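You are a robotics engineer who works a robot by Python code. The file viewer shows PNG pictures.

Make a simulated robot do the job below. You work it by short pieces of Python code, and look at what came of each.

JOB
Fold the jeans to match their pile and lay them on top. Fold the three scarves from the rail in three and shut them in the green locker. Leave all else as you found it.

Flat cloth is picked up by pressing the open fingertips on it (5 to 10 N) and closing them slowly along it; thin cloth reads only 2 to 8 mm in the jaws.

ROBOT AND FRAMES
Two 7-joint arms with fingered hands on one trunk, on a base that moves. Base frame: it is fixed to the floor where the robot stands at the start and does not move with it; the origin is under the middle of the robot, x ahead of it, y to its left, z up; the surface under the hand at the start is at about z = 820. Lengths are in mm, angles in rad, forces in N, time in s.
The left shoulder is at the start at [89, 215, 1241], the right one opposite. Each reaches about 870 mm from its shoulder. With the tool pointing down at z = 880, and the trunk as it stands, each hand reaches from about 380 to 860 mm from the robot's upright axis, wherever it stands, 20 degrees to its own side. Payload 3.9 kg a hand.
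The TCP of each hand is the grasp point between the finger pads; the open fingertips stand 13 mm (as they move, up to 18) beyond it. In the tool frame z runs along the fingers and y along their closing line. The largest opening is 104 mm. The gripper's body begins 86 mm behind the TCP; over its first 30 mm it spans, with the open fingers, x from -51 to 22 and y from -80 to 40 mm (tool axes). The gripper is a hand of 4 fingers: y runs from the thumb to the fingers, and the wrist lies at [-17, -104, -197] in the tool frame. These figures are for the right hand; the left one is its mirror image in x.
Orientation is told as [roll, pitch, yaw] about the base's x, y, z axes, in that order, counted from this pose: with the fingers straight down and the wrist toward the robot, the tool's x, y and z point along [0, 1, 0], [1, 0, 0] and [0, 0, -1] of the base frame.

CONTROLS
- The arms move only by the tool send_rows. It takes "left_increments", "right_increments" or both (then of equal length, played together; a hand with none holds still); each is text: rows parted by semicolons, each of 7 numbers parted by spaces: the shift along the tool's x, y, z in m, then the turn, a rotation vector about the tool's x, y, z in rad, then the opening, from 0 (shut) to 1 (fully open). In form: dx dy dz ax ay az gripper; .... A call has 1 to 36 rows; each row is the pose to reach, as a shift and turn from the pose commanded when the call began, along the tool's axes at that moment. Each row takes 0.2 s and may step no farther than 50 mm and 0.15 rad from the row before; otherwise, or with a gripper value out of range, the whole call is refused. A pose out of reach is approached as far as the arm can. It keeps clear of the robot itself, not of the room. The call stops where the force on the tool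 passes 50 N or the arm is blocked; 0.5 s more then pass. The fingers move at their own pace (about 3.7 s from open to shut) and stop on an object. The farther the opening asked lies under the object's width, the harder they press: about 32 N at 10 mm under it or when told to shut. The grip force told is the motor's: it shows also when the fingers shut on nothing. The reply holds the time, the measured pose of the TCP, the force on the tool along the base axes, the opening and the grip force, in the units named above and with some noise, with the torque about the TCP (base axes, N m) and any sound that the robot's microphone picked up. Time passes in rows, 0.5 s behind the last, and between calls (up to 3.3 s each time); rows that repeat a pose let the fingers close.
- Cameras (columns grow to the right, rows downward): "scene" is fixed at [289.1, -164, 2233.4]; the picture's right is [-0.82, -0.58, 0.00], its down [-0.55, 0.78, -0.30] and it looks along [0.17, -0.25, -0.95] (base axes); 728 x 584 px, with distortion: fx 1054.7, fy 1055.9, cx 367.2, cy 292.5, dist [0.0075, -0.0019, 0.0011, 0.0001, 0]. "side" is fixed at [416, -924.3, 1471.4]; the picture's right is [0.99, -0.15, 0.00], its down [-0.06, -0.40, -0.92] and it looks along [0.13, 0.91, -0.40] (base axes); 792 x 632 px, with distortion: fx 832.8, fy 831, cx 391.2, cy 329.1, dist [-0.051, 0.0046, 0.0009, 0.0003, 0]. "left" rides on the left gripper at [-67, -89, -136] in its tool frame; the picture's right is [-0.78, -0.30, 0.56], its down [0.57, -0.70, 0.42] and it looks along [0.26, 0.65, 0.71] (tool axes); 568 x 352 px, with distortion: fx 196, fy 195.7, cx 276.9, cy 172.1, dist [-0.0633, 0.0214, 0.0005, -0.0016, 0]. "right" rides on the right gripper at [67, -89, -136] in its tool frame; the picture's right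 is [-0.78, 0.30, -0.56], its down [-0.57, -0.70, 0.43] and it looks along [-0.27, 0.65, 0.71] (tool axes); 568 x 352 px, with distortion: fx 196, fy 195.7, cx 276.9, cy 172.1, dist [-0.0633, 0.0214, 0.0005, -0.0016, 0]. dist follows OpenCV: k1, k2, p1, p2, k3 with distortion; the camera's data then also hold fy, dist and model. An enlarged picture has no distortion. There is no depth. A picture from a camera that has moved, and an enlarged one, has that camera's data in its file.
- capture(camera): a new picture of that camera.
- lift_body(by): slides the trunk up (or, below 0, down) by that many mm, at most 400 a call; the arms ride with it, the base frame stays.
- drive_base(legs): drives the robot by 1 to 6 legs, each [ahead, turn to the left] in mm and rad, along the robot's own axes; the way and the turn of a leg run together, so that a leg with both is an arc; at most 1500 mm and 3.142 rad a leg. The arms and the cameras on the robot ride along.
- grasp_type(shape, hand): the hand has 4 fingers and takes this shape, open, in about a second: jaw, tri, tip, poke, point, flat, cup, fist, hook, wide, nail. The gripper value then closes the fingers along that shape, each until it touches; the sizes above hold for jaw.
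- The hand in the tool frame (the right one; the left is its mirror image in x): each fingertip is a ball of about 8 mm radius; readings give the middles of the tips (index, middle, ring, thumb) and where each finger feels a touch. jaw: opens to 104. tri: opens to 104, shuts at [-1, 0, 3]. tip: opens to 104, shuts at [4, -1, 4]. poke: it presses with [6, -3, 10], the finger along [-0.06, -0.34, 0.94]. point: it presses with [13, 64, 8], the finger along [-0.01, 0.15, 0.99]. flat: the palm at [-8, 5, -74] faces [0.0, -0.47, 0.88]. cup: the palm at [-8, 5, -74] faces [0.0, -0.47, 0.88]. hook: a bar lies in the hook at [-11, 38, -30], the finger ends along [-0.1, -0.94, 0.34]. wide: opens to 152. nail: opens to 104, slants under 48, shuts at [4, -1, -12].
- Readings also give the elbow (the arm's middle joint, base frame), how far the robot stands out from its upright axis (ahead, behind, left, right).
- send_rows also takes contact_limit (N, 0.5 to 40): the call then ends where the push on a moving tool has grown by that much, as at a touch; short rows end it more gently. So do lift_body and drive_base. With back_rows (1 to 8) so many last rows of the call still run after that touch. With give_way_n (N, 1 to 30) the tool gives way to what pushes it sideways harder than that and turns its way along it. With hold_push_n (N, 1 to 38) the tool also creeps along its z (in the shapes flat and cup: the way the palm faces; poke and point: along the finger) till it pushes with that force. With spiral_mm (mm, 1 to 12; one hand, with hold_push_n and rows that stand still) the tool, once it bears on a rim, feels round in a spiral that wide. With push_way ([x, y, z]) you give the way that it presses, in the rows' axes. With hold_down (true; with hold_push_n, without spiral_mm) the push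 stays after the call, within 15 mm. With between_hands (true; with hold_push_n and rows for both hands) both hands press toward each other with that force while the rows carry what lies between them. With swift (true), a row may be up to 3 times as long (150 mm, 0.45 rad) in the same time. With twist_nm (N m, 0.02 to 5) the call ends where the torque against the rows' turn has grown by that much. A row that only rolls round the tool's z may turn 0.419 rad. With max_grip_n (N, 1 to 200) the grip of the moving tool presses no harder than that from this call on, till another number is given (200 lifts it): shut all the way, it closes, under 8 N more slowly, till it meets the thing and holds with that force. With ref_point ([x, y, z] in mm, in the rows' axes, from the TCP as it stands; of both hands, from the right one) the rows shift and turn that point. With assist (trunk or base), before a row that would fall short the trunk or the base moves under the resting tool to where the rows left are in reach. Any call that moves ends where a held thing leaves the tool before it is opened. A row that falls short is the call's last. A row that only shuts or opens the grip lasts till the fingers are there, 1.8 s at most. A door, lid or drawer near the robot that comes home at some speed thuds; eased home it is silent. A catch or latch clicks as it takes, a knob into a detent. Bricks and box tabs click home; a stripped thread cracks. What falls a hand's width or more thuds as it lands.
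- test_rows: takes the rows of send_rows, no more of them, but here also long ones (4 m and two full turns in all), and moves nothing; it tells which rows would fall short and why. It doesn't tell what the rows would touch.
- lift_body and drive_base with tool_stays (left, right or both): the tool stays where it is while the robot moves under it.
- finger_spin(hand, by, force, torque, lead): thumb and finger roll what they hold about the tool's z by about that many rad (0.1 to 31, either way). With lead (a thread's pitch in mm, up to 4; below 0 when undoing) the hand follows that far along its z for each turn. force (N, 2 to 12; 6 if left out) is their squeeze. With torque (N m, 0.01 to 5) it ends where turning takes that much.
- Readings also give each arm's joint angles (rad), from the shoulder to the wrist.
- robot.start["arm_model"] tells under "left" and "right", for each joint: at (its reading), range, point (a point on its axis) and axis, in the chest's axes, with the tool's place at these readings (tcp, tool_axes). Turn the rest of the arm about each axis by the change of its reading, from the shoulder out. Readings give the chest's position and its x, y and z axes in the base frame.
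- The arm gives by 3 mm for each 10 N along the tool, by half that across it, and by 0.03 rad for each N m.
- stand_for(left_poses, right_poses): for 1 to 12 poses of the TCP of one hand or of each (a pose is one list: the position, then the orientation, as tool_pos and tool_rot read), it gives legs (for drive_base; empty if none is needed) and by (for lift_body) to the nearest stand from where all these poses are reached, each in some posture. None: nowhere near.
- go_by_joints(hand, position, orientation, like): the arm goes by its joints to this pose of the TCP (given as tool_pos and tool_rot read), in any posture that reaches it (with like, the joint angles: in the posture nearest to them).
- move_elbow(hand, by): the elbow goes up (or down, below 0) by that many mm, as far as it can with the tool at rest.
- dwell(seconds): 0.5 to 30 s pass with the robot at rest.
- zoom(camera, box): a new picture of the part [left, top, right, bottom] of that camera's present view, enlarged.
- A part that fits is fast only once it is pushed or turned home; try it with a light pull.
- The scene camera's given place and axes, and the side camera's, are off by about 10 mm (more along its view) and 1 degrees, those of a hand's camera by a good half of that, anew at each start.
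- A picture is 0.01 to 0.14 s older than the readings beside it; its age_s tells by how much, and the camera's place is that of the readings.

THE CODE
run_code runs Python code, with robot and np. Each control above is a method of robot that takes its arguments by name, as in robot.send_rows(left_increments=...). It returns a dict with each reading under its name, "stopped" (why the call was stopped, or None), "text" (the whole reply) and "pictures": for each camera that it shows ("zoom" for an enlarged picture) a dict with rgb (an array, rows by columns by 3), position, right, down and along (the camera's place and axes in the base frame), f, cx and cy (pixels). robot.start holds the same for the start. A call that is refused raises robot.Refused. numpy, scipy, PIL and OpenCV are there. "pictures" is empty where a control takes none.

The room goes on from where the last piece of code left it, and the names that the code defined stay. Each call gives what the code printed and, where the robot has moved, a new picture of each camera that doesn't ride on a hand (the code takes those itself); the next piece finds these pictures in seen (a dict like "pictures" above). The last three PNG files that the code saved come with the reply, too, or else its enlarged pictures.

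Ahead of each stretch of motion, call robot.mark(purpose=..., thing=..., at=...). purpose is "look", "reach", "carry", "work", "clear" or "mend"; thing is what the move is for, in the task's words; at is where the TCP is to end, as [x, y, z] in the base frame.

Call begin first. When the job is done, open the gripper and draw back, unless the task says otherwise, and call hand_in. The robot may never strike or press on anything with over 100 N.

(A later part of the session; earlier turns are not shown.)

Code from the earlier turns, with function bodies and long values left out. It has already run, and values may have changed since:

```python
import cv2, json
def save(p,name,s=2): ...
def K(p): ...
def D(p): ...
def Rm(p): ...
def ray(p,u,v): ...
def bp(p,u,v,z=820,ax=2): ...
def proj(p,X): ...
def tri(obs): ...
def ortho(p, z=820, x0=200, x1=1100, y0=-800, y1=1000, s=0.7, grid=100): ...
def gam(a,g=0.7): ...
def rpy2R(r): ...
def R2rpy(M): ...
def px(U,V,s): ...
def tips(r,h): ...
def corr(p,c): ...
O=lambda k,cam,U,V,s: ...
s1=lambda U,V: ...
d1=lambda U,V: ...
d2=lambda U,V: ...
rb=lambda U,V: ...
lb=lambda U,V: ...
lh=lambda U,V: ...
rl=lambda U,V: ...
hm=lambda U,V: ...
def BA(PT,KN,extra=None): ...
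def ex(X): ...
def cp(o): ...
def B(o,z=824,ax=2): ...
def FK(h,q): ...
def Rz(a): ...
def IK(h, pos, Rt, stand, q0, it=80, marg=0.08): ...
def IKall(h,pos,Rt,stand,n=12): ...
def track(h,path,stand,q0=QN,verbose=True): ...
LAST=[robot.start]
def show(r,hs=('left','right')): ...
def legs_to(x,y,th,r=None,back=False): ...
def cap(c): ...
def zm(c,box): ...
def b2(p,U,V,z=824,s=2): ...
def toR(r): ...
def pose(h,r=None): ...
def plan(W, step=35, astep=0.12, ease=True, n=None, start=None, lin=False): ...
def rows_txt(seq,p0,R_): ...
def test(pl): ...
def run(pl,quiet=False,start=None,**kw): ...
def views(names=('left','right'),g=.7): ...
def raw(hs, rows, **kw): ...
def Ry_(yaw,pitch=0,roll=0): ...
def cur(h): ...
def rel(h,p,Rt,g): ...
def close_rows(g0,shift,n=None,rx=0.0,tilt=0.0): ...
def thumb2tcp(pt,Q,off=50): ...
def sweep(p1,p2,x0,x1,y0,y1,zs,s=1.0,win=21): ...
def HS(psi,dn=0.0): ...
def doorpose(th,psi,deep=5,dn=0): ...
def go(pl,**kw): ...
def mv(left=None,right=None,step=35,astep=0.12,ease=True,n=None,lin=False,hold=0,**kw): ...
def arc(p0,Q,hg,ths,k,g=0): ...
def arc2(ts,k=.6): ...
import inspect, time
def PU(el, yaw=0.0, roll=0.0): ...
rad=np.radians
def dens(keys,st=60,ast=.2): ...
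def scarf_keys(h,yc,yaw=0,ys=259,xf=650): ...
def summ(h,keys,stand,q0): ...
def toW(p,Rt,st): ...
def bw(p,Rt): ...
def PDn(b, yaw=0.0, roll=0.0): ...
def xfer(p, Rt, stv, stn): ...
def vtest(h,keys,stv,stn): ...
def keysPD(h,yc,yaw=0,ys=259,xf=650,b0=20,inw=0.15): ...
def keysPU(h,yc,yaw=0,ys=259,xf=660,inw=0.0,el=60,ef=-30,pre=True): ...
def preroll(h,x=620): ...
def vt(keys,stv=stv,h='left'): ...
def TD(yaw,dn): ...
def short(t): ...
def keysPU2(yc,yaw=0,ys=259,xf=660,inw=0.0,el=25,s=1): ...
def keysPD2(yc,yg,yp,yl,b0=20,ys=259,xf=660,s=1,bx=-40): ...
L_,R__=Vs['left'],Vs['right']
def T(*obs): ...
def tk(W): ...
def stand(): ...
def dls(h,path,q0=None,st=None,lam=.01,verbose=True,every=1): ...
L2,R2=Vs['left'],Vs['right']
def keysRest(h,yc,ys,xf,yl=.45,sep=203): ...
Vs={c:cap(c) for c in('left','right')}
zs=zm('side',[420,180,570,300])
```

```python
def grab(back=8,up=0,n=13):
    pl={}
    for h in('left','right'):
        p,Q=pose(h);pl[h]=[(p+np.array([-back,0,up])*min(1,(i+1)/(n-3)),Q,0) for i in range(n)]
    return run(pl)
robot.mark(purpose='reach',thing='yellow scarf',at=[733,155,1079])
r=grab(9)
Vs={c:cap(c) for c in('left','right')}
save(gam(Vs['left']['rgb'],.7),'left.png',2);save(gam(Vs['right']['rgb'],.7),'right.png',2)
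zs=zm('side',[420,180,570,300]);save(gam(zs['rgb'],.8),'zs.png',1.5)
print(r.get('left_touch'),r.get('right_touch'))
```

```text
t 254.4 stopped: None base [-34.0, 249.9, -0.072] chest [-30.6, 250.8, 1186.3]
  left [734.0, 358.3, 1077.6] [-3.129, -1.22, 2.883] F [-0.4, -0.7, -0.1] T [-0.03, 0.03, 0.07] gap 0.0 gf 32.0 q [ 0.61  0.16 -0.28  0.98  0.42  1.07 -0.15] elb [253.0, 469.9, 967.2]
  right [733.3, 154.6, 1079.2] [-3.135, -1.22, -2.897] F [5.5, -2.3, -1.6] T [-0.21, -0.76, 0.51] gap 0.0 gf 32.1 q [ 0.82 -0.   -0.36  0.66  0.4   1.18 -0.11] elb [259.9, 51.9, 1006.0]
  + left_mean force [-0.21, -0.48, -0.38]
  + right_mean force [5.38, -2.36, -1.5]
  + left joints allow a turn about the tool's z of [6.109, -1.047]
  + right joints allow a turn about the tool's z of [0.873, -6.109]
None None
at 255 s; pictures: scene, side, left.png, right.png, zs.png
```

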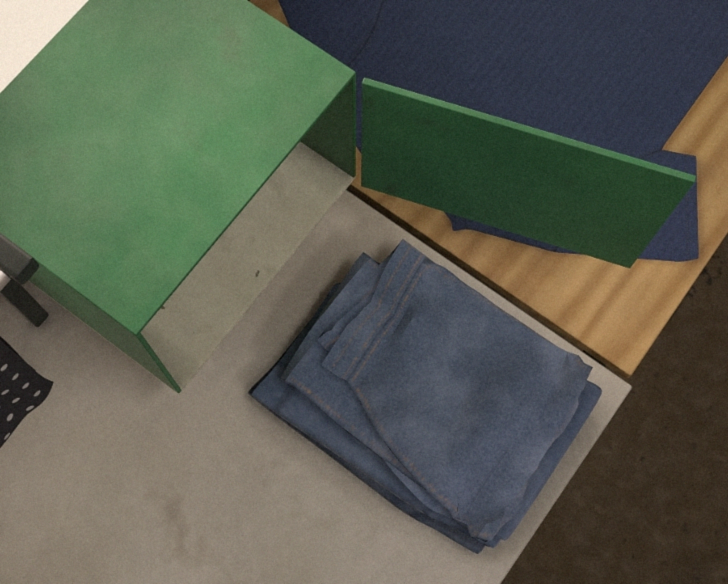

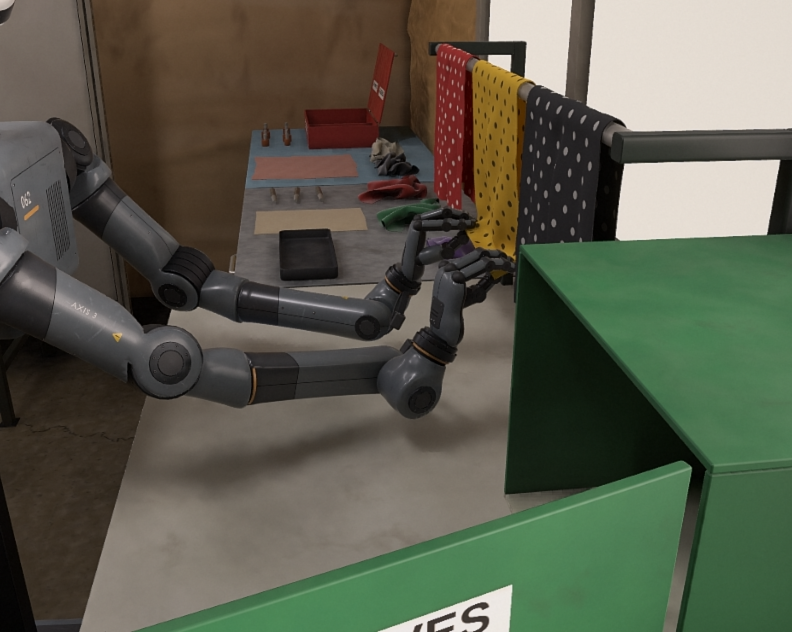

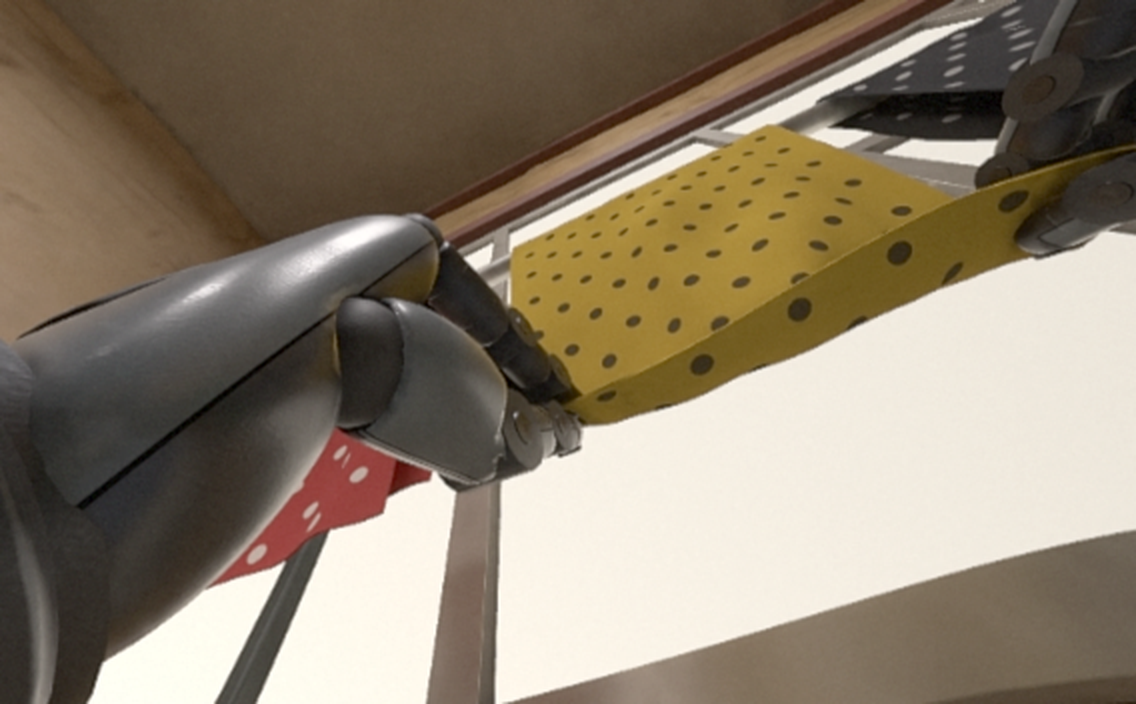

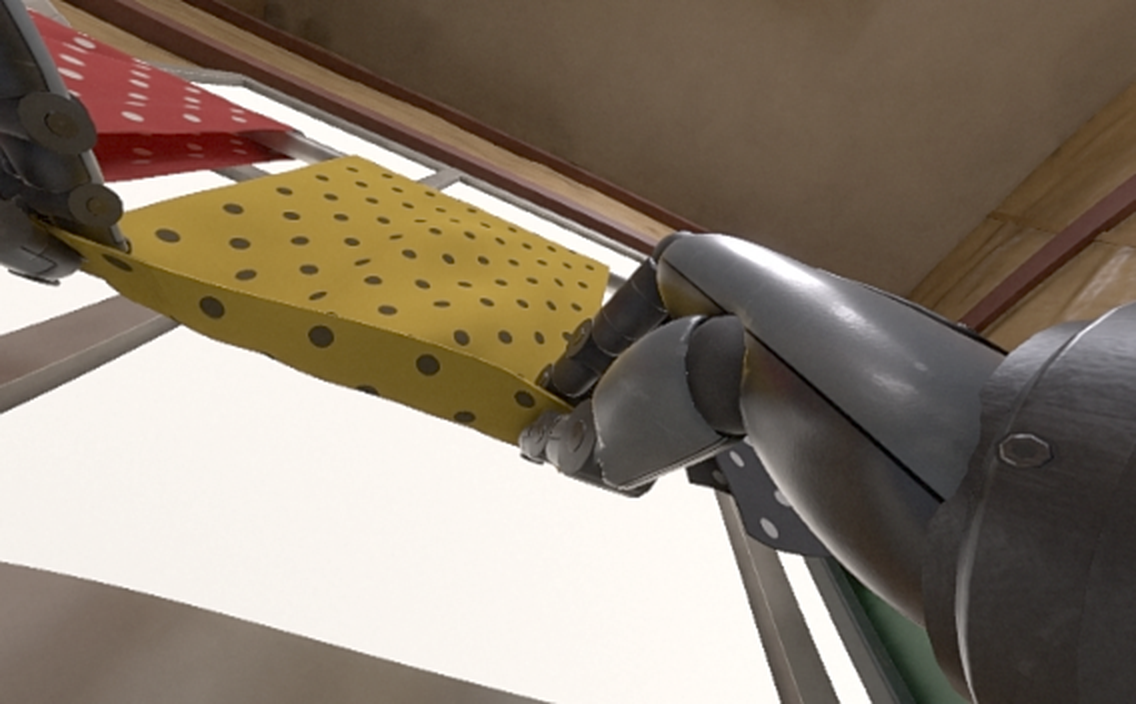

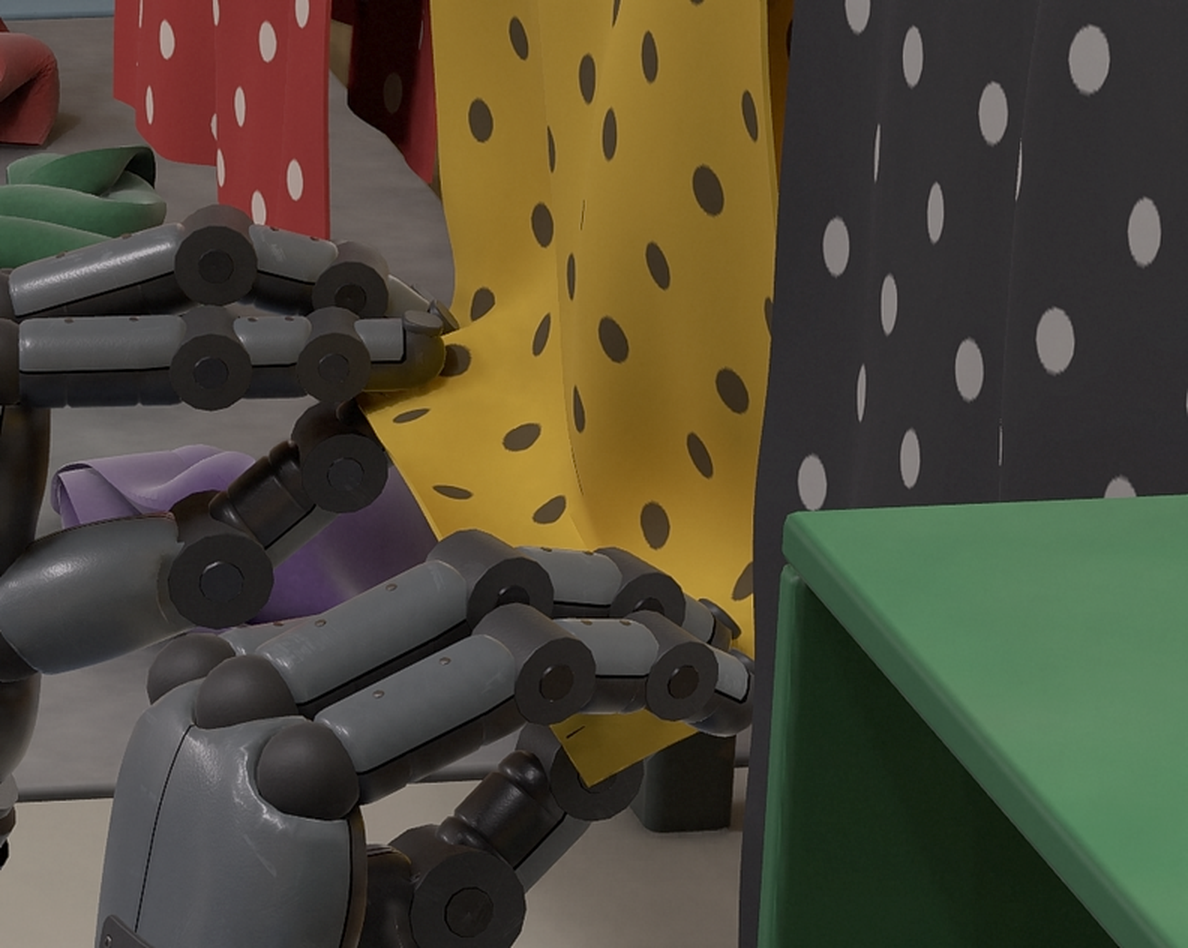

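```python
def pull_keys(h,yc,ys,sep,yl=.45):
    s=1 if h=='left' else -1;d=s*sep/2
    return [([680,yc+d,1140],PDn(rad(12),-s*.38),0),([635,yc*.85+ys*.15+d,1320],PDn(rad(5),-s*yl),0),([600,yc*.6+ys*.4+d,1600],PDn(rad(10),-s*.3),0),([572,yc*.4+ys*.6+d,1810],PDn(rad(14),-s*.25),0),
            ([590,yc*.2+ys*.8+d,1660],PDn(rad(2),-s*.2),0),([660,ys+d,1420],PDn(rad(-22),-s*.15),0)]
pl=plan({h:pull_keys(h,256.5,256.5,202) for h in('left','right')},38,.1)
print(len(pl['left']))
for h in pl: dls(h,[a[:2] for a in pl[h]],every=3)
t=test(pl)
```

```text
34
   l [ 720.  358. 1090.] e0 [ 0.52  0.17 -0.27  1.16  0.39  0.94 -0.14] elb [234. 481. 953.] wr [577. 416. 929.] ax6z 0.08
   l [ 666.  358. 1178.] e0 [ 0.33  0.22 -0.2   1.73  0.36  0.41 -0.06] elb [187. 509. 928.] wr [ 511.  440. 1040.] ax6z 0.04
   l [ 641.  358. 1284.] e0 [ 0.43  0.19 -0.09  1.98  0.35 -0.02 -0.02] elb [213. 497. 941.] wr [ 482.  450. 1159.] ax6z 0.01
   l [ 624.  358. 1390.] e0 [ 0.66  0.1   0.02  2.03  0.25 -0.32  0.02] elb [265. 460. 978.] wr [ 463.  447. 1265.] ax6z -0.02
   l [ 612.  358. 1497.] e0 [ 0.96  0.05  0.11  1.95  0.12 -0.5   0.05] elb [ 317.  423. 1044.] wr [ 449.  436. 1366.] ax6z -0.04
   l [ 600.  358. 1604.] e0 [ 1.28  0.07  0.18  1.77  0.01 -0.6   0.08] elb [ 350.  402. 1131.] wr [ 437.  425. 1466.] ax6z -0.05
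   l [ 582.  358. 1737.] e0 [ 1.67  0.18  0.24  1.42 -0.03 -0.62  0.11] elb [ 355.  396. 1254.] wr [ 422.  420. 1594.] ax6z -0.07
   l [ 572.  358. 1810.] e0 [ 1.9   0.24  0.26  1.13 -0.07 -0.55  0.13] elb [ 334.  395. 1325.] wr [ 414.  415. 1662.] ax6z -0.08
   l [ 584.  358. 1704.] e0 [ 1.63  0.14  0.23  1.5  -0.1  -0.79  0.11] elb [ 355.  390. 1240.] wr [ 405.  413. 1583.] ax6z -0.08
   l [ 604.  358. 1592.] e0 [ 1.39  0.05  0.19  1.74 -0.14 -0.95  0.09] elb [ 353.  386. 1162.] wr [ 406.  412. 1504.] ax6z -0.07
   l [ 634.  358. 1489.] e0 [ 1.2  -0.01  0.15  1.84 -0.16 -1.03  0.07] elb [ 337.  385. 1104.] wr [ 423.  409. 1439.] ax6z -0.06
   l [ 660.  358. 1420.] e0 [ 1.09 -0.05  0.14  1.85 -0.18 -1.05  0.06] elb [ 324.  385. 1072.] wr [ 444.  407. 1397.] ax6z -0.06
   r [ 720.  155. 1091.] e0 [ 0.69  0.02 -0.34  0.91  0.34  1.02 -0.11] elb [236.  38. 980.] wr [577.  96. 930.] ax6z -0.06
   r [ 666.  156. 1177.] e0 [ 0.46  0.09 -0.3   1.56  0.25  0.45 -0.01] elb [183.   9. 940.] wr [ 511.   73. 1039.] ax6z -0.00
   r [ 641.  156. 1284.] e0 [ 0.55  0.08 -0.22  1.82  0.24  0.04  0.06] elb [204.  11. 954.] wr [ 482.   62. 1159.] ax6z 0.04
   r [ 624.  156. 1390.] e0 [ 0.75  0.   -0.11  1.88  0.17 -0.24  0.08] elb [248.  40. 992.] wr [ 463.   66. 1265.] ax6z 0.06
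   r [ 612.  156. 1497.] e0 [ 1.03 -0.07  0.01  1.81  0.05 -0.4   0.09] elb [ 291.   75. 1056.] wr [ 449.   77. 1366.] ax6z 0.07
   r [ 600.  156. 1604.] e0 [ 1.34 -0.08  0.13  1.63 -0.05 -0.49  0.12] elb [ 319.   97. 1140.] wr [ 437.   88. 1466.] ax6z 0.08
   r [ 582.  156. 1737.] e0 [ 1.75  0.02  0.25  1.27 -0.09 -0.5   0.17] elb [ 320.  101. 1262.] wr [ 422.   93. 1594.] ax6z 0.11
   r [ 572.  156. 1810.] e0 [ 1.99  0.1   0.31  0.96 -0.15 -0.41  0.21] elb [ 296.  103. 1336.] wr [ 415.   98. 1662.] ax6z 0.13
   r [ 584.  156. 1704.] e0 [ 1.71 -0.02  0.24  1.37 -0.16 -0.67  0.15] elb [ 320.  110. 1247.] wr [ 405.  100. 1583.] ax6z 0.11
   r [ 604.  156. 1592.] e0 [ 1.46 -0.13  0.18  1.61 -0.19 -0.84  0.1 ] elb [ 318.  117. 1169.] wr [ 406.  101. 1504.] ax6z 0.09
   r [ 634.  156. 1489.] e0 [ 1.27 -0.2   0.13  1.71 -0.22 -0.93  0.07] elb [ 304.  122. 1114.] wr [ 423.  103. 1439.] ax6z 0.06
   r [ 660.  156. 1420.] e0 [ 1.16 -0.23  0.11  1.7  -0.24 -0.95  0.05] elb [ 292.  124. 1086.] wr [ 444.  106. 1397.] ax6z 0.05
TEST 34 every row is in reach
left fingertips at the last pose, as now bent (base frame): [[662.0, 349.0, 1421.0], [665.0, 367.0, 1419.0], [664.0, 386.0, 1421.0], [658.0, 357.0, 1410.0]]
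right fingertips at the last pose, as now bent (base frame): [[662.0, 162.0, 1421.0], [666.0, 144.0, 1420.0], [663.0, 126.0, 1420.0], [658.0, 154.0, 1410.0]]
at 255 s; pictures: scene, side
```

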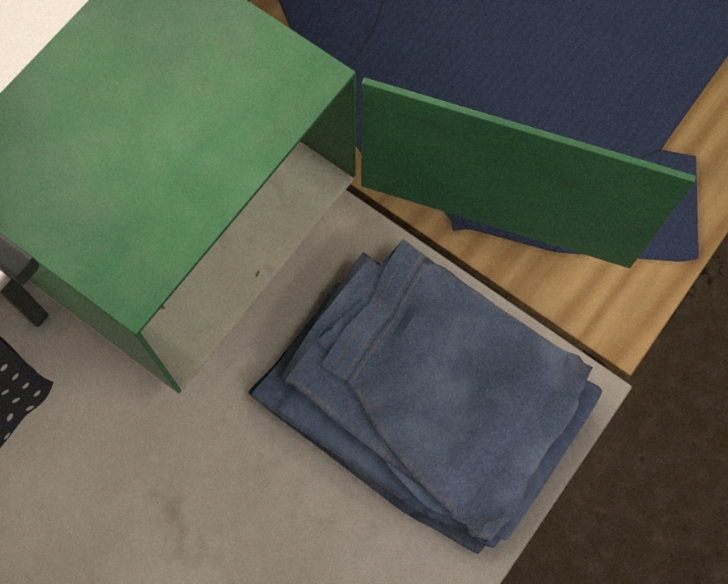

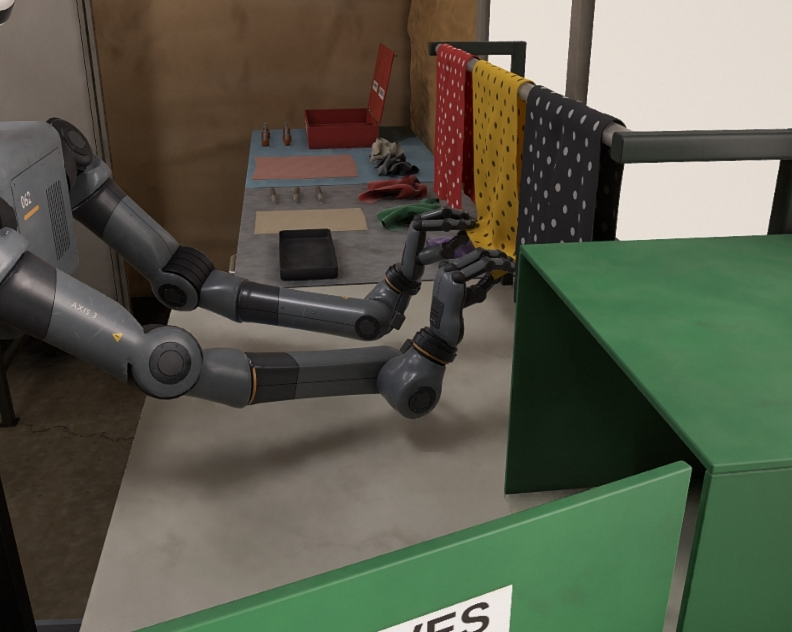

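```python
robot.mark(purpose='carry',thing='yellow scarf',at=[660,155,1420])
r=run(pl)
Vs={c:cap(c) for c in('left','right','side')}
save(gam(Vs['left']['rgb'],.7),'left.png',2);save(gam(Vs['right']['rgb'],.7),'right.png',2)
zs=zm('side',[250,0,750,400]);save(gam(zs['rgb'],.8),'zs.png',1.5)
```

```text
t 261.9 stopped: None base [-34.0, 249.9, -0.072] chest [-30.7, 250.7, 1186.5]
  left [658.2, 356.8, 1419.7] [0.005, -1.185, -0.162] F [-0.1, -0.4, -0.4] T [0.0, -0.06, 0.04] gap 0.0 gf 32.1 q [ 1.03  0.22 -0.04  1.87 -0.09 -1.05  0.32] elb [334.9, 459.9, 1071.0]
  right [658.8, 154.4, 1420.6] [0.014, -1.188, 0.14] F [2.8, -1.2, -0.3] T [-0.01, -0.07, 0.36] gap 0.0 gf 32.2 q [ 1.11  0.26 -0.25  1.74 -0.1  -0.96  0.56] elb [312.0, -5.0, 1093.9]
  + left joints allow a turn about the tool's z of [4.014, -1.047]
  + right joints allow a turn about the tool's z of [1.396, -4.014]
at 263 s; pictures: scene, side, left.png, right.png, zs.png
```

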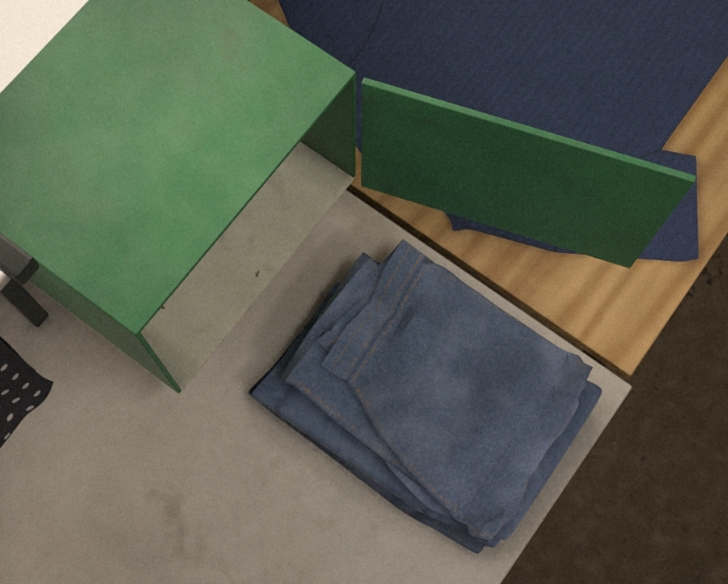

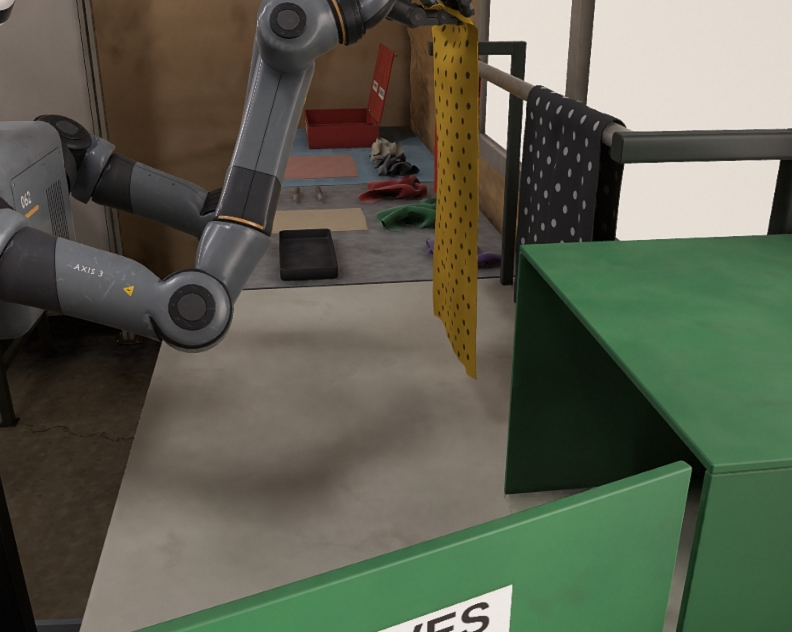

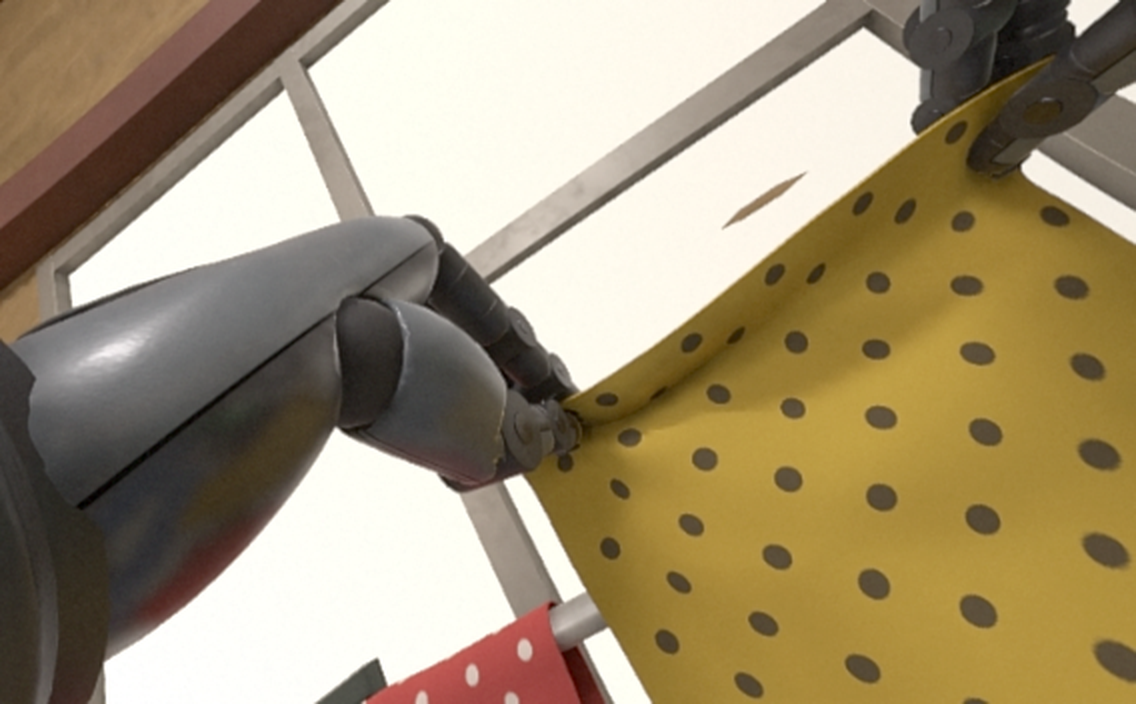

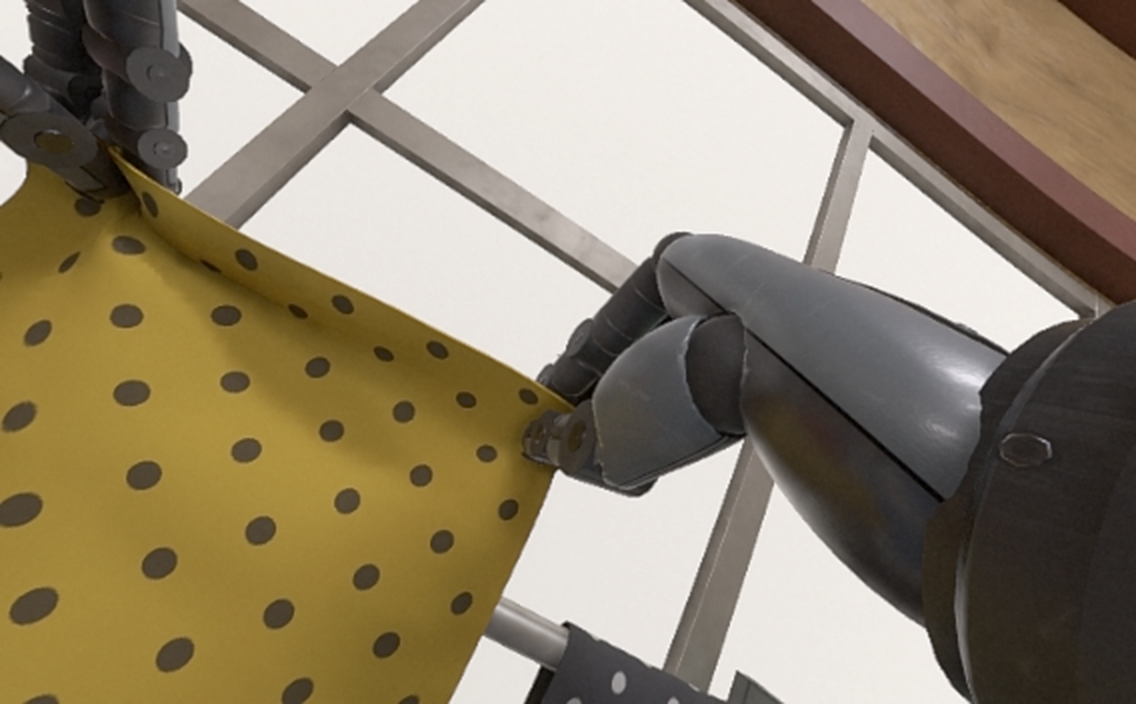

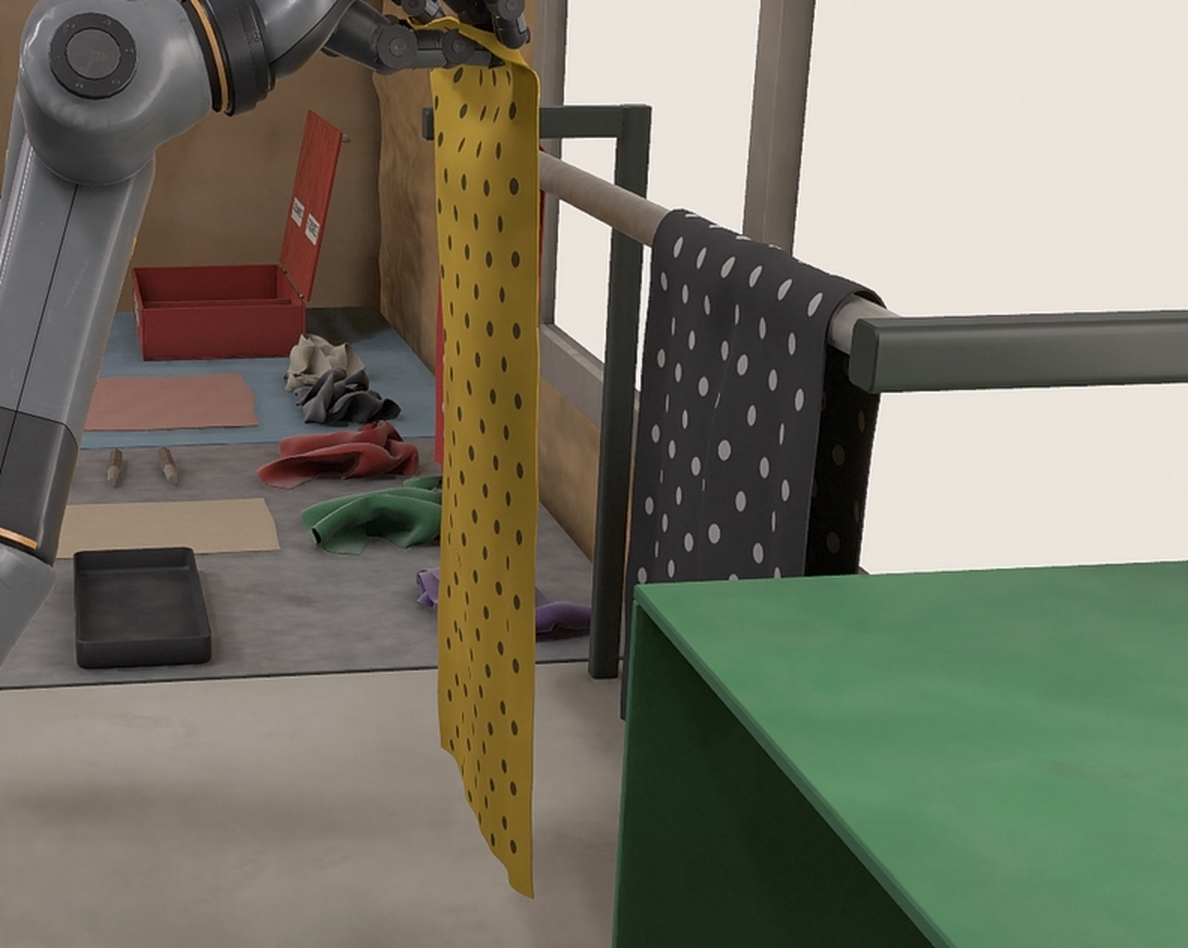

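```python
print('near bottom',bp(zs,*px(533,898,1.5),133,1).round(0),'far bottom',bp(zs,*px(441,747,1.5),381,1).round(0),'near top bend',bp(zs,*px(538,85,1.5),133,1).round(0))
print(proj(zs,tips(LAST[0],'right'))*1.5)
def simfold(path,L=545,lg=20,mu=.3,ds=10,speed=120,beta=None,hang=10):
    # 2-D strip, pinned at the top; path: list of (x,z) of the pinch above the table
    n=int(round(L/ds))+1;ds=L/(n-1);g=9810.;B=g*lg**3;dt=2.5e-4
    X=np.stack([np.full(n,float(path[0][0])),path[0][1]-ds*np.arange(n)],1);Vv=np.zeros_like(X);ks=2e7/ds*4
    ks=(1.2/dt)**2/4
    out=[];P_=np.array(path,float)
    for a,b in zip(P_[:-1],P_[1:]):
        m=int(np.linalg.norm(b-a)/speed/dt)+1
        for k in range(m):
            E=np.diff(X,axis=0);l=np.linalg.norm(E,axis=1);Tn=E/l[:,None];A=np.zeros_like(X);f=(ks*(l-ds))[:,None]*Tn+(200*np.sum(np.diff(Vv,axis=0)*Tn,1))[:,None]*Tn
            A[:-1]+=f;A[1:]-=f
            th=np.arctan2(Tn[:-1,0]*Tn[1:,1]-Tn[:-1,1]*Tn[1:,0],np.sum(Tn[:-1]*Tn[1:],1));M=B*th/ds**2;Nn=np.stack([-Tn[:,1],Tn[:,0]],1)/l[:,None]
            g1=M[:,None]*Nn[:-1];g2=M[:,None]*Nn[1:];A[:-2]-=g1;A[1:-1]+=g1+g2;A[2:]-=g2
            A[:,1]-=g;Vv+=dt*(A-4*Vv)
            pen=X[:,1]+Vv[:,1]*dt<0;dv=np.where(pen,-X[:,1]/dt-Vv[:,1],0);Vv[:,1]+=dv;Vv[:,0]-=np.sign(Vv[:,0])*np.minimum(np.abs(Vv[:,0]),mu*np.abs(dv))
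            Vv[0]=(a+(b-a)*(k+1)/m-X[0])/dt;X=X+dt*Vv
        out.append(X.copy())
    return out,ds
def report(X,ds):
    x=X[:,0];dx=np.sign(np.diff(x));i=[k+1 for k in range(len(dx)-1) if dx[k]!=dx[k+1]]
    return 'bottom hem %.0f'%x[-1],[('fold s=%.0f x=%.0f'%((len(x)-1-k)*ds,x[k])) for k in i[::-1]],'pinch %.0f'%x[0],'loop h %.0f'%X[8:,1].max()
t0=time.time()
for lg in(12,20,28):
    o,ds=simfold([(690,555),(685,545),(497,357),(685,169),(520,15)],lg=lg,speed=200);print(lg,report(o[-1],ds),time.time()-t0)
```

```text
near bottom [694. 133. 909.] far bottom [683. 381. 910.] near top bend [ 677.  133. 1394.]
[[499.459  26.503]
 [512.778  31.339]
 [515.891  33.217]
 [492.889  51.239]]
12 ('bottom hem 660', ['fold s=40 x=691', 'fold s=232 x=506', 'fold s=394 x=665'], 'pinch 520', 'loop h 10') 1.0210201740264893
20 ('bottom hem 696', ['fold s=212 x=491', 'fold s=394 x=663'], 'pinch 520', 'loop h 18') 1.9705405235290527
28 ('bottom hem 685', ['fold s=30 x=701', 'fold s=232 x=520', 'fold s=394 x=662'], 'pinch 520', 'loop h 29') 2.8374736309051514
at 263 s; pictures: none, as the robot has not moved
```

```python
import matplotlib
try:
    matplotlib.use('Agg');import matplotlib.pyplot as plt;MPL=True
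except Exception as e: MPL=False
print(MPL)
```

```text
Traceback (most recent call last):
  File "code106", line 1, in <module>
    import matplotlib
ModuleNotFoundError: No module named 'matplotlib'
at 263 s; pictures: none, as the robot has not moved
```

```python
def draw(curves,name,x0=420,x1=760,z1=420,s=2.5):
    im=np.full((int(z1*s)+20,int((x1-x0)*s),3),255,np.uint8)
    cols=[(255,0,0),(0,150,0),(0,0,255),(200,120,0),(150,0,150),(0,0,0)]
    for i,X in enumerate(curves):
        cv2.polylines(im,[np.stack([(X[:,0]-x0)*s,(z1-X[:,1])*s],1).astype(np.int32)],False,cols[i%6],1,cv2.LINE_AA)
    save(im,name,1)
cur_=[]
for pth in ([(703,545),(690,514),(665,496),(500,345),(495,330),(712,160),(712,140),(545,15)],
            [(703,545),(690,514),(665,496),(505,355),(505,335),(712,170),(712,140),(540,15)],):
  print(pth)
  for lg in(12,18,25):
    o,ds=simfold(pth,L=514,lg=lg,speed=130,mu=.4);print('  ',lg,report(o[-1],ds));cur_.append(o)
draw([o[k] for k in(2,5,6) for o in cur_[:3]],'sim.png')
```

```text
[(703, 545), (690, 514), (665, 496), (500, 345), (495, 330), (712, 160), (712, 140), (545, 15)]
   12 ('bottom hem 705', ['fold s=202 x=505', 'fold s=373 x=675'], 'pinch 545', 'loop h 9')
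   18 ('bottom hem 703', ['fold s=191 x=513', 'fold s=373 x=678'], 'pinch 545', 'loop h 16')
   25 ('bottom hem 704', ['fold s=191 x=517', 'fold s=373 x=676'], 'pinch 545', 'loop h 22')
[(703, 545), (690, 514), (665, 496), (505, 355), (505, 335), (712, 170), (712, 140), (540, 15)]
   12 ('bottom hem 705', ['fold s=191 x=513', 'fold s=363 x=679'], 'pinch 540', 'loop h 9')
   18 ('bottom hem 703', ['fold s=191 x=517', 'fold s=363 x=681'], 'pinch 540', 'loop h 15')
   25 ('bottom hem 704', ['fold s=191 x=524', 'fold s=363 x=681'], 'pinch 540', 'loop h 22')
at 263 s; pictures: sim.png
```

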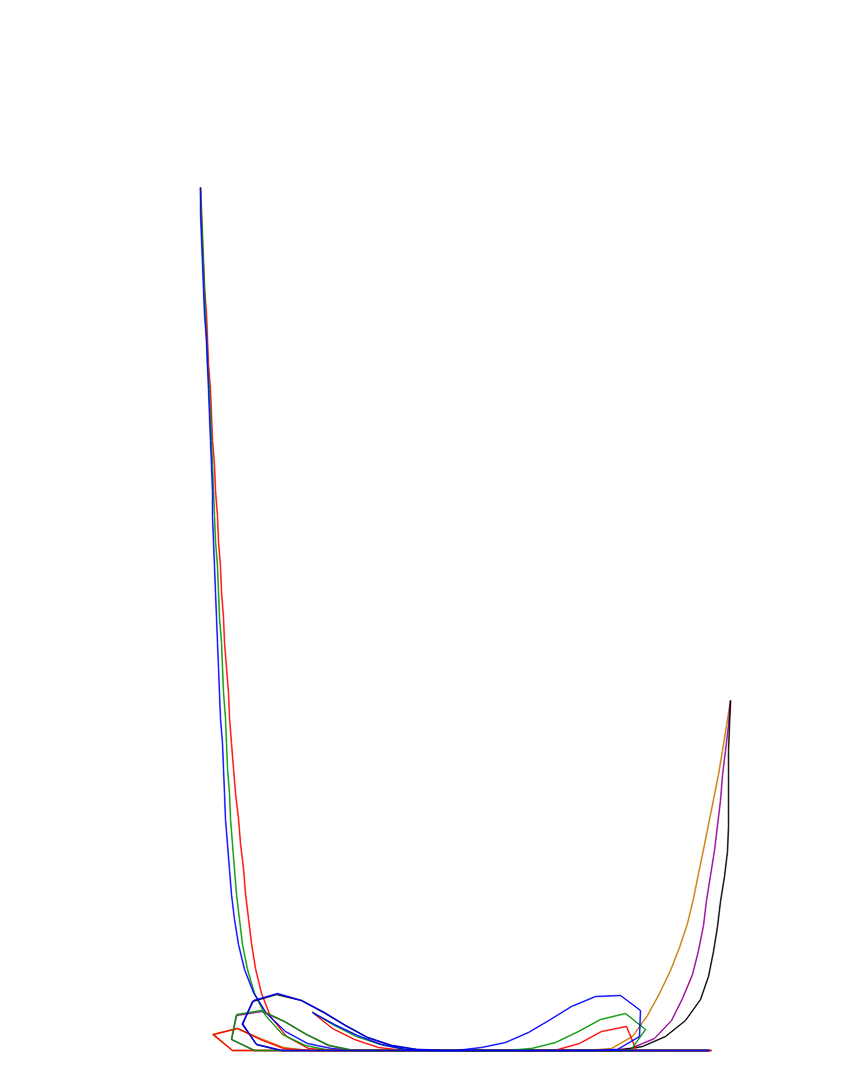

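```python
def foldkeys(pts,ys,sep,yw=.15,g=0):
    return {h:[([x,ys+s*sep/2,z],PDn(rad(b),-s*yw),g) for x,z,b in pts] for h,s in(('left',1),('right',-1))}
F1=[(668,1368,-28),(657,1337,-32),(632,1318,-36),(484,1184,-60)]
F2=[(484,1166,-60),(698,993,-50)]
F3=[(698,965,-50),(530,850,-58)]
pl=plan(foldkeys(F1+F2+F3,256,202),45,.14);t=test(pl)
pl=plan(foldkeys(F1,256,202),22,.1)
robot.mark(purpose='work',thing='yellow scarf',at=[484,155,1184])
r=go(pl)
zs=zm('side',[270,200,570,440]);save(gam(zs['rgb'],.8),'zs.png',1.6)
```

```text
TEST 24 every row is in reach
left fingertips at the last pose, as now bent (base frame): [[536.0, 350.0, 848.0], [538.0, 367.0, 846.0], [538.0, 386.0, 849.0], [527.0, 359.0, 843.0]]
right fingertips at the last pose, as now bent (base frame): [[534.0, 162.0, 847.0], [537.0, 144.0, 846.0], [535.0, 126.0, 850.0], [524.0, 153.0, 842.0]]
t 268.8 stopped: None base [-34.0, 249.9, -0.072] chest [-30.7, 250.5, 1186.6]
  left [485.0, 356.2, 1183.1] [0.0, -0.529, -0.145] F [-0.1, -0.6, -0.2] T [-0.01, -0.06, -0.01] gap 0.0 gf 31.8 q [ 0.59  0.23 -0.28  2.49 -0.04 -1.87  0.43] elb [253.2, 491.1, 968.1]
  right [484.6, 155.2, 1183.0] [-0.002, -0.525, 0.145] F [0.6, 0.0, 0.2] T [0.05, 0.08, 0.12] gap 0.0 gf 32.2 q [ 0.69  0.22 -0.44  2.39  0.01 -1.8   0.53] elb [237.0, -18.1, 983.9]
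  + left joints allow a turn about the tool's z of [4.363, -0.698]
  + right joints allow a turn about the tool's z of [0.698, -4.363]
at 269 s; pictures: scene, side, zs.png
```

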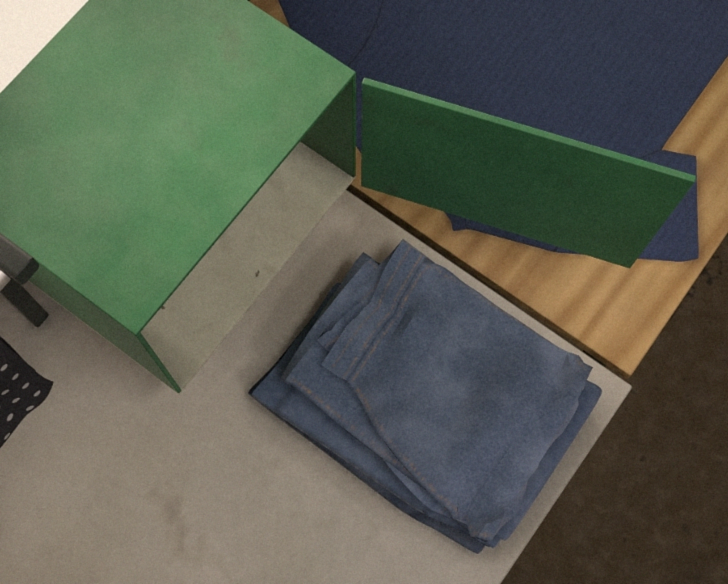

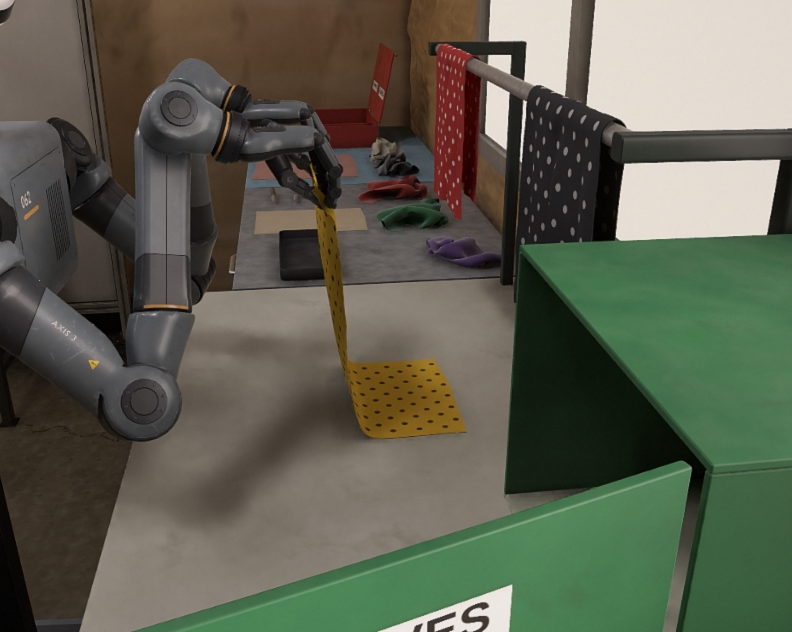

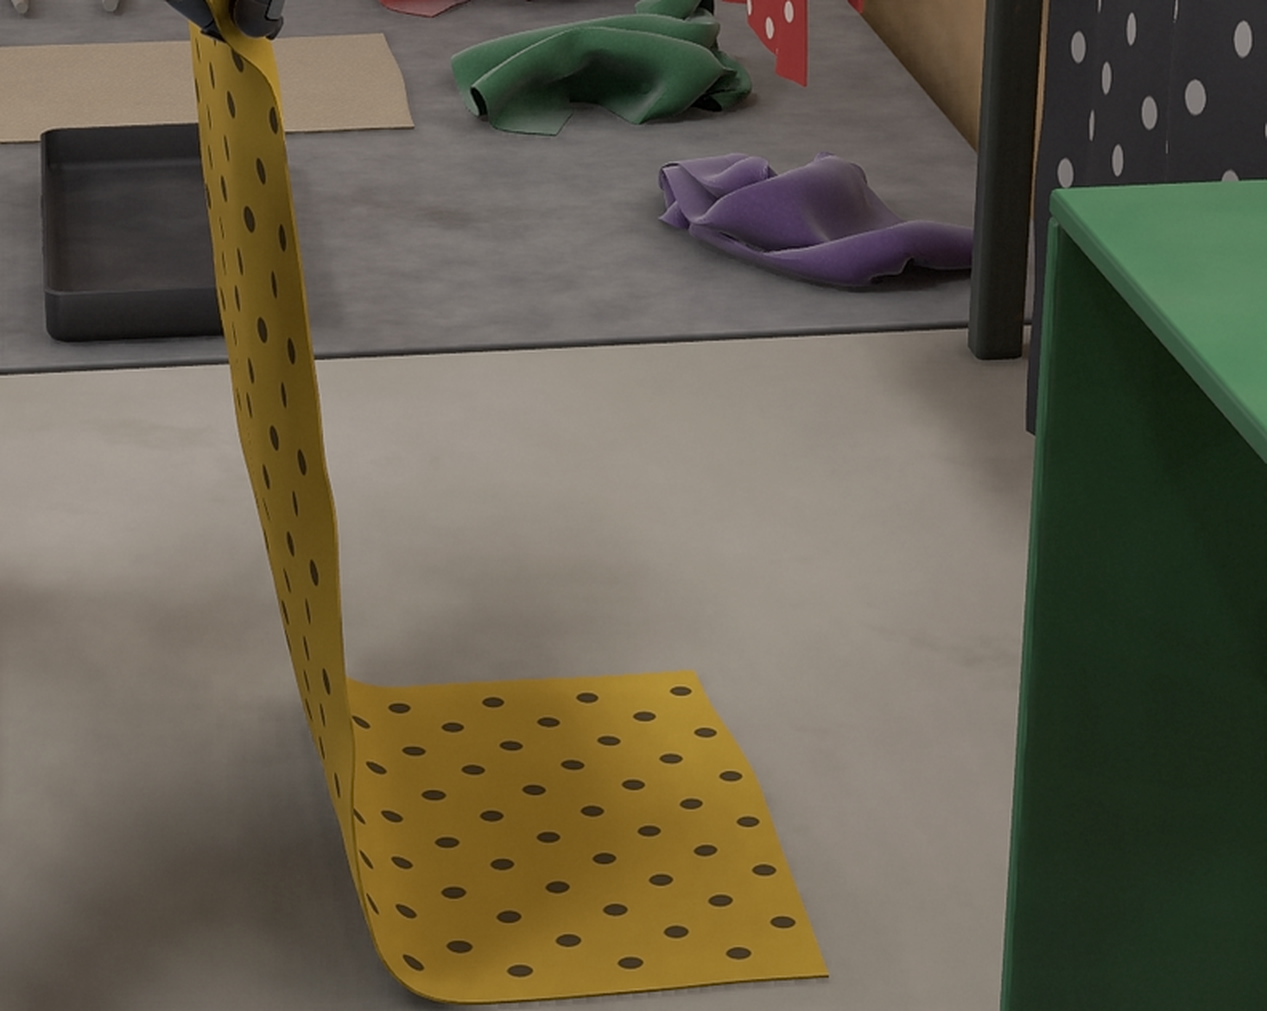

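```python
c1=bp(zs,*px(828,976,1.6),825);c2=bp(zs,*px(695,671,1.6),825);print(c1.round(0),c2.round(0),bp(zs,*px(470,1002,1.6),825).round(0),bp(zs,*px(400,686,1.6),825).round(0))
pr=np.array([bp(zs,*px(u,v,1.6),c1[1],1) for u,v in((828,976),(470,1002),(430,996),(410,986),(385,955),(360,880),(351,760),(333,510),(280,100),(262,68),(222,35))]);print(pr.round(0),np.linalg.norm(np.diff(pr,axis=0),axis=1).cumsum().round(0))
print(proj(zs,tips(LAST[0],'right'))*1.6)
```

```text
[680. 125. 825.] [681. 377. 825.] [551. 127. 825.] [555. 382. 825.]
[[ 680.  125.  825.]
 [ 551.  125.  826.]
 [ 536.  125.  830.]
 [ 529.  125.  835.]
 [ 521.  125.  848.]
 [ 513.  125.  878.]
 [ 511.  125.  925.]
 [ 507.  125. 1018.]
 [ 493.  125. 1158.]
 [ 488.  125. 1169.]
 [ 476.  125. 1180.]] [129. 144. 152. 168. 200. 247. 340. 481. 492. 509.]
[[250.715  -2.296]
 [256.9    15.568]
 [260.799  21.747]
 [225.094  19.402]]
at 269 s; pictures: none, as the robot has not moved
```

```python
base=[(683,545),(672,514),(645,495),(492,361)]
for rest in ([(492,343),(706,170),(706,142),(540,20)],[(492,335),(706,165),(706,135),(540,20)],[(492,335),(715,175),(712,140),(540,20)],[(492,330),(700,165),(700,135),(540,20)]):
  print(rest)
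  for lg in(15,22):
    o,ds=simfold(base+rest,L=512,lg=lg,speed=120,mu=.4,ds=8);print('  ',lg,report(o[-1],ds))
```

```text
[(492, 343), (706, 170), (706, 142), (540, 20)]
   15 ('bottom hem 683', ['fold s=184 x=502', 'fold s=368 x=675'], 'pinch 540', 'loop h 13')
   22 ('bottom hem 699', ['fold s=184 x=517', 'fold s=360 x=677'], 'pinch 540', 'loop h 20')
[(492, 335), (706, 165), (706, 135), (540, 20)]
   15 ('bottom hem 683', ['fold s=184 x=500', 'fold s=368 x=673'], 'pinch 540', 'loop h 13')
   22 ('bottom hem 699', ['fold s=192 x=514', 'fold s=360 x=673'], 'pinch 540', 'loop h 19')
[(492, 335), (715, 175), (712, 140), (540, 20)]
   15 ('bottom hem 683', ['fold s=184 x=507', 'fold s=360 x=678'], 'pinch 540', 'loop h 13')
   22 ('bottom hem 699', ['fold s=184 x=520', 'fold s=360 x=681'], 'pinch 540', 'loop h 19')
[(492, 330), (700, 165), (700, 135), (540, 20)]
   15 ('bottom hem 683', ['fold s=192 x=497', 'fold s=368 x=668'], 'pinch 540', 'loop h 13')
   22 ('bottom hem 699', ['fold s=192 x=511', 'fold s=368 x=672'], 'pinch 540', 'loop h 20')
at 269 s; pictures: none, as the robot has not moved
```

```python
F2=[(486,1166,-60),(700,995,-50),(701,980,-50)]
robot.mark(purpose='work',thing='yellow scarf',at=[701,155,980])
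r=go(plan(foldkeys(F2,256,202),22,.1))
zs=zm('side',[320,270,540,446]);save(gam(zs['rgb'],.8),'zs.png',1.6)
Vs={c:cap(c) for c in('left','right')}
save(gam(Vs['left']['rgb'],.7),'left.png',2);save(gam(Vs['right']['rgb'],.7),'right.png',2)
```

```text
t 273.0 stopped: None base [-34.0, 249.9, -0.072] chest [-30.3, 250.6, 1185.9]
  left [700.7, 357.1, 979.8] [0.002, -0.697, -0.15] F [0.0, -0.2, -0.4] T [-0.01, -0.06, -0.01] gap 0.0 gf 32.5 q [ 0.37  0.23 -0.3   1.7  -0.22 -0.71  0.55] elb [195.9, 508.1, 931.7]
  right [700.9, 155.0, 980.0] [0.0, -0.696, 0.152] F [0.5, -0.4, 0.1] T [0.01, 0.08, 0.12] gap 0.0 gf 32.1 q [ 0.54  0.25 -0.52  1.54 -0.26 -0.68  0.74] elb [200.0, -29.1, 956.1]
  + left joints allow a turn about the tool's z of [5.061, -0.524]
  + right joints allow a turn about the tool's z of [0.698, -1.047]
at 273 s; pictures: scene, side, zs.png, left.png, right.png
```

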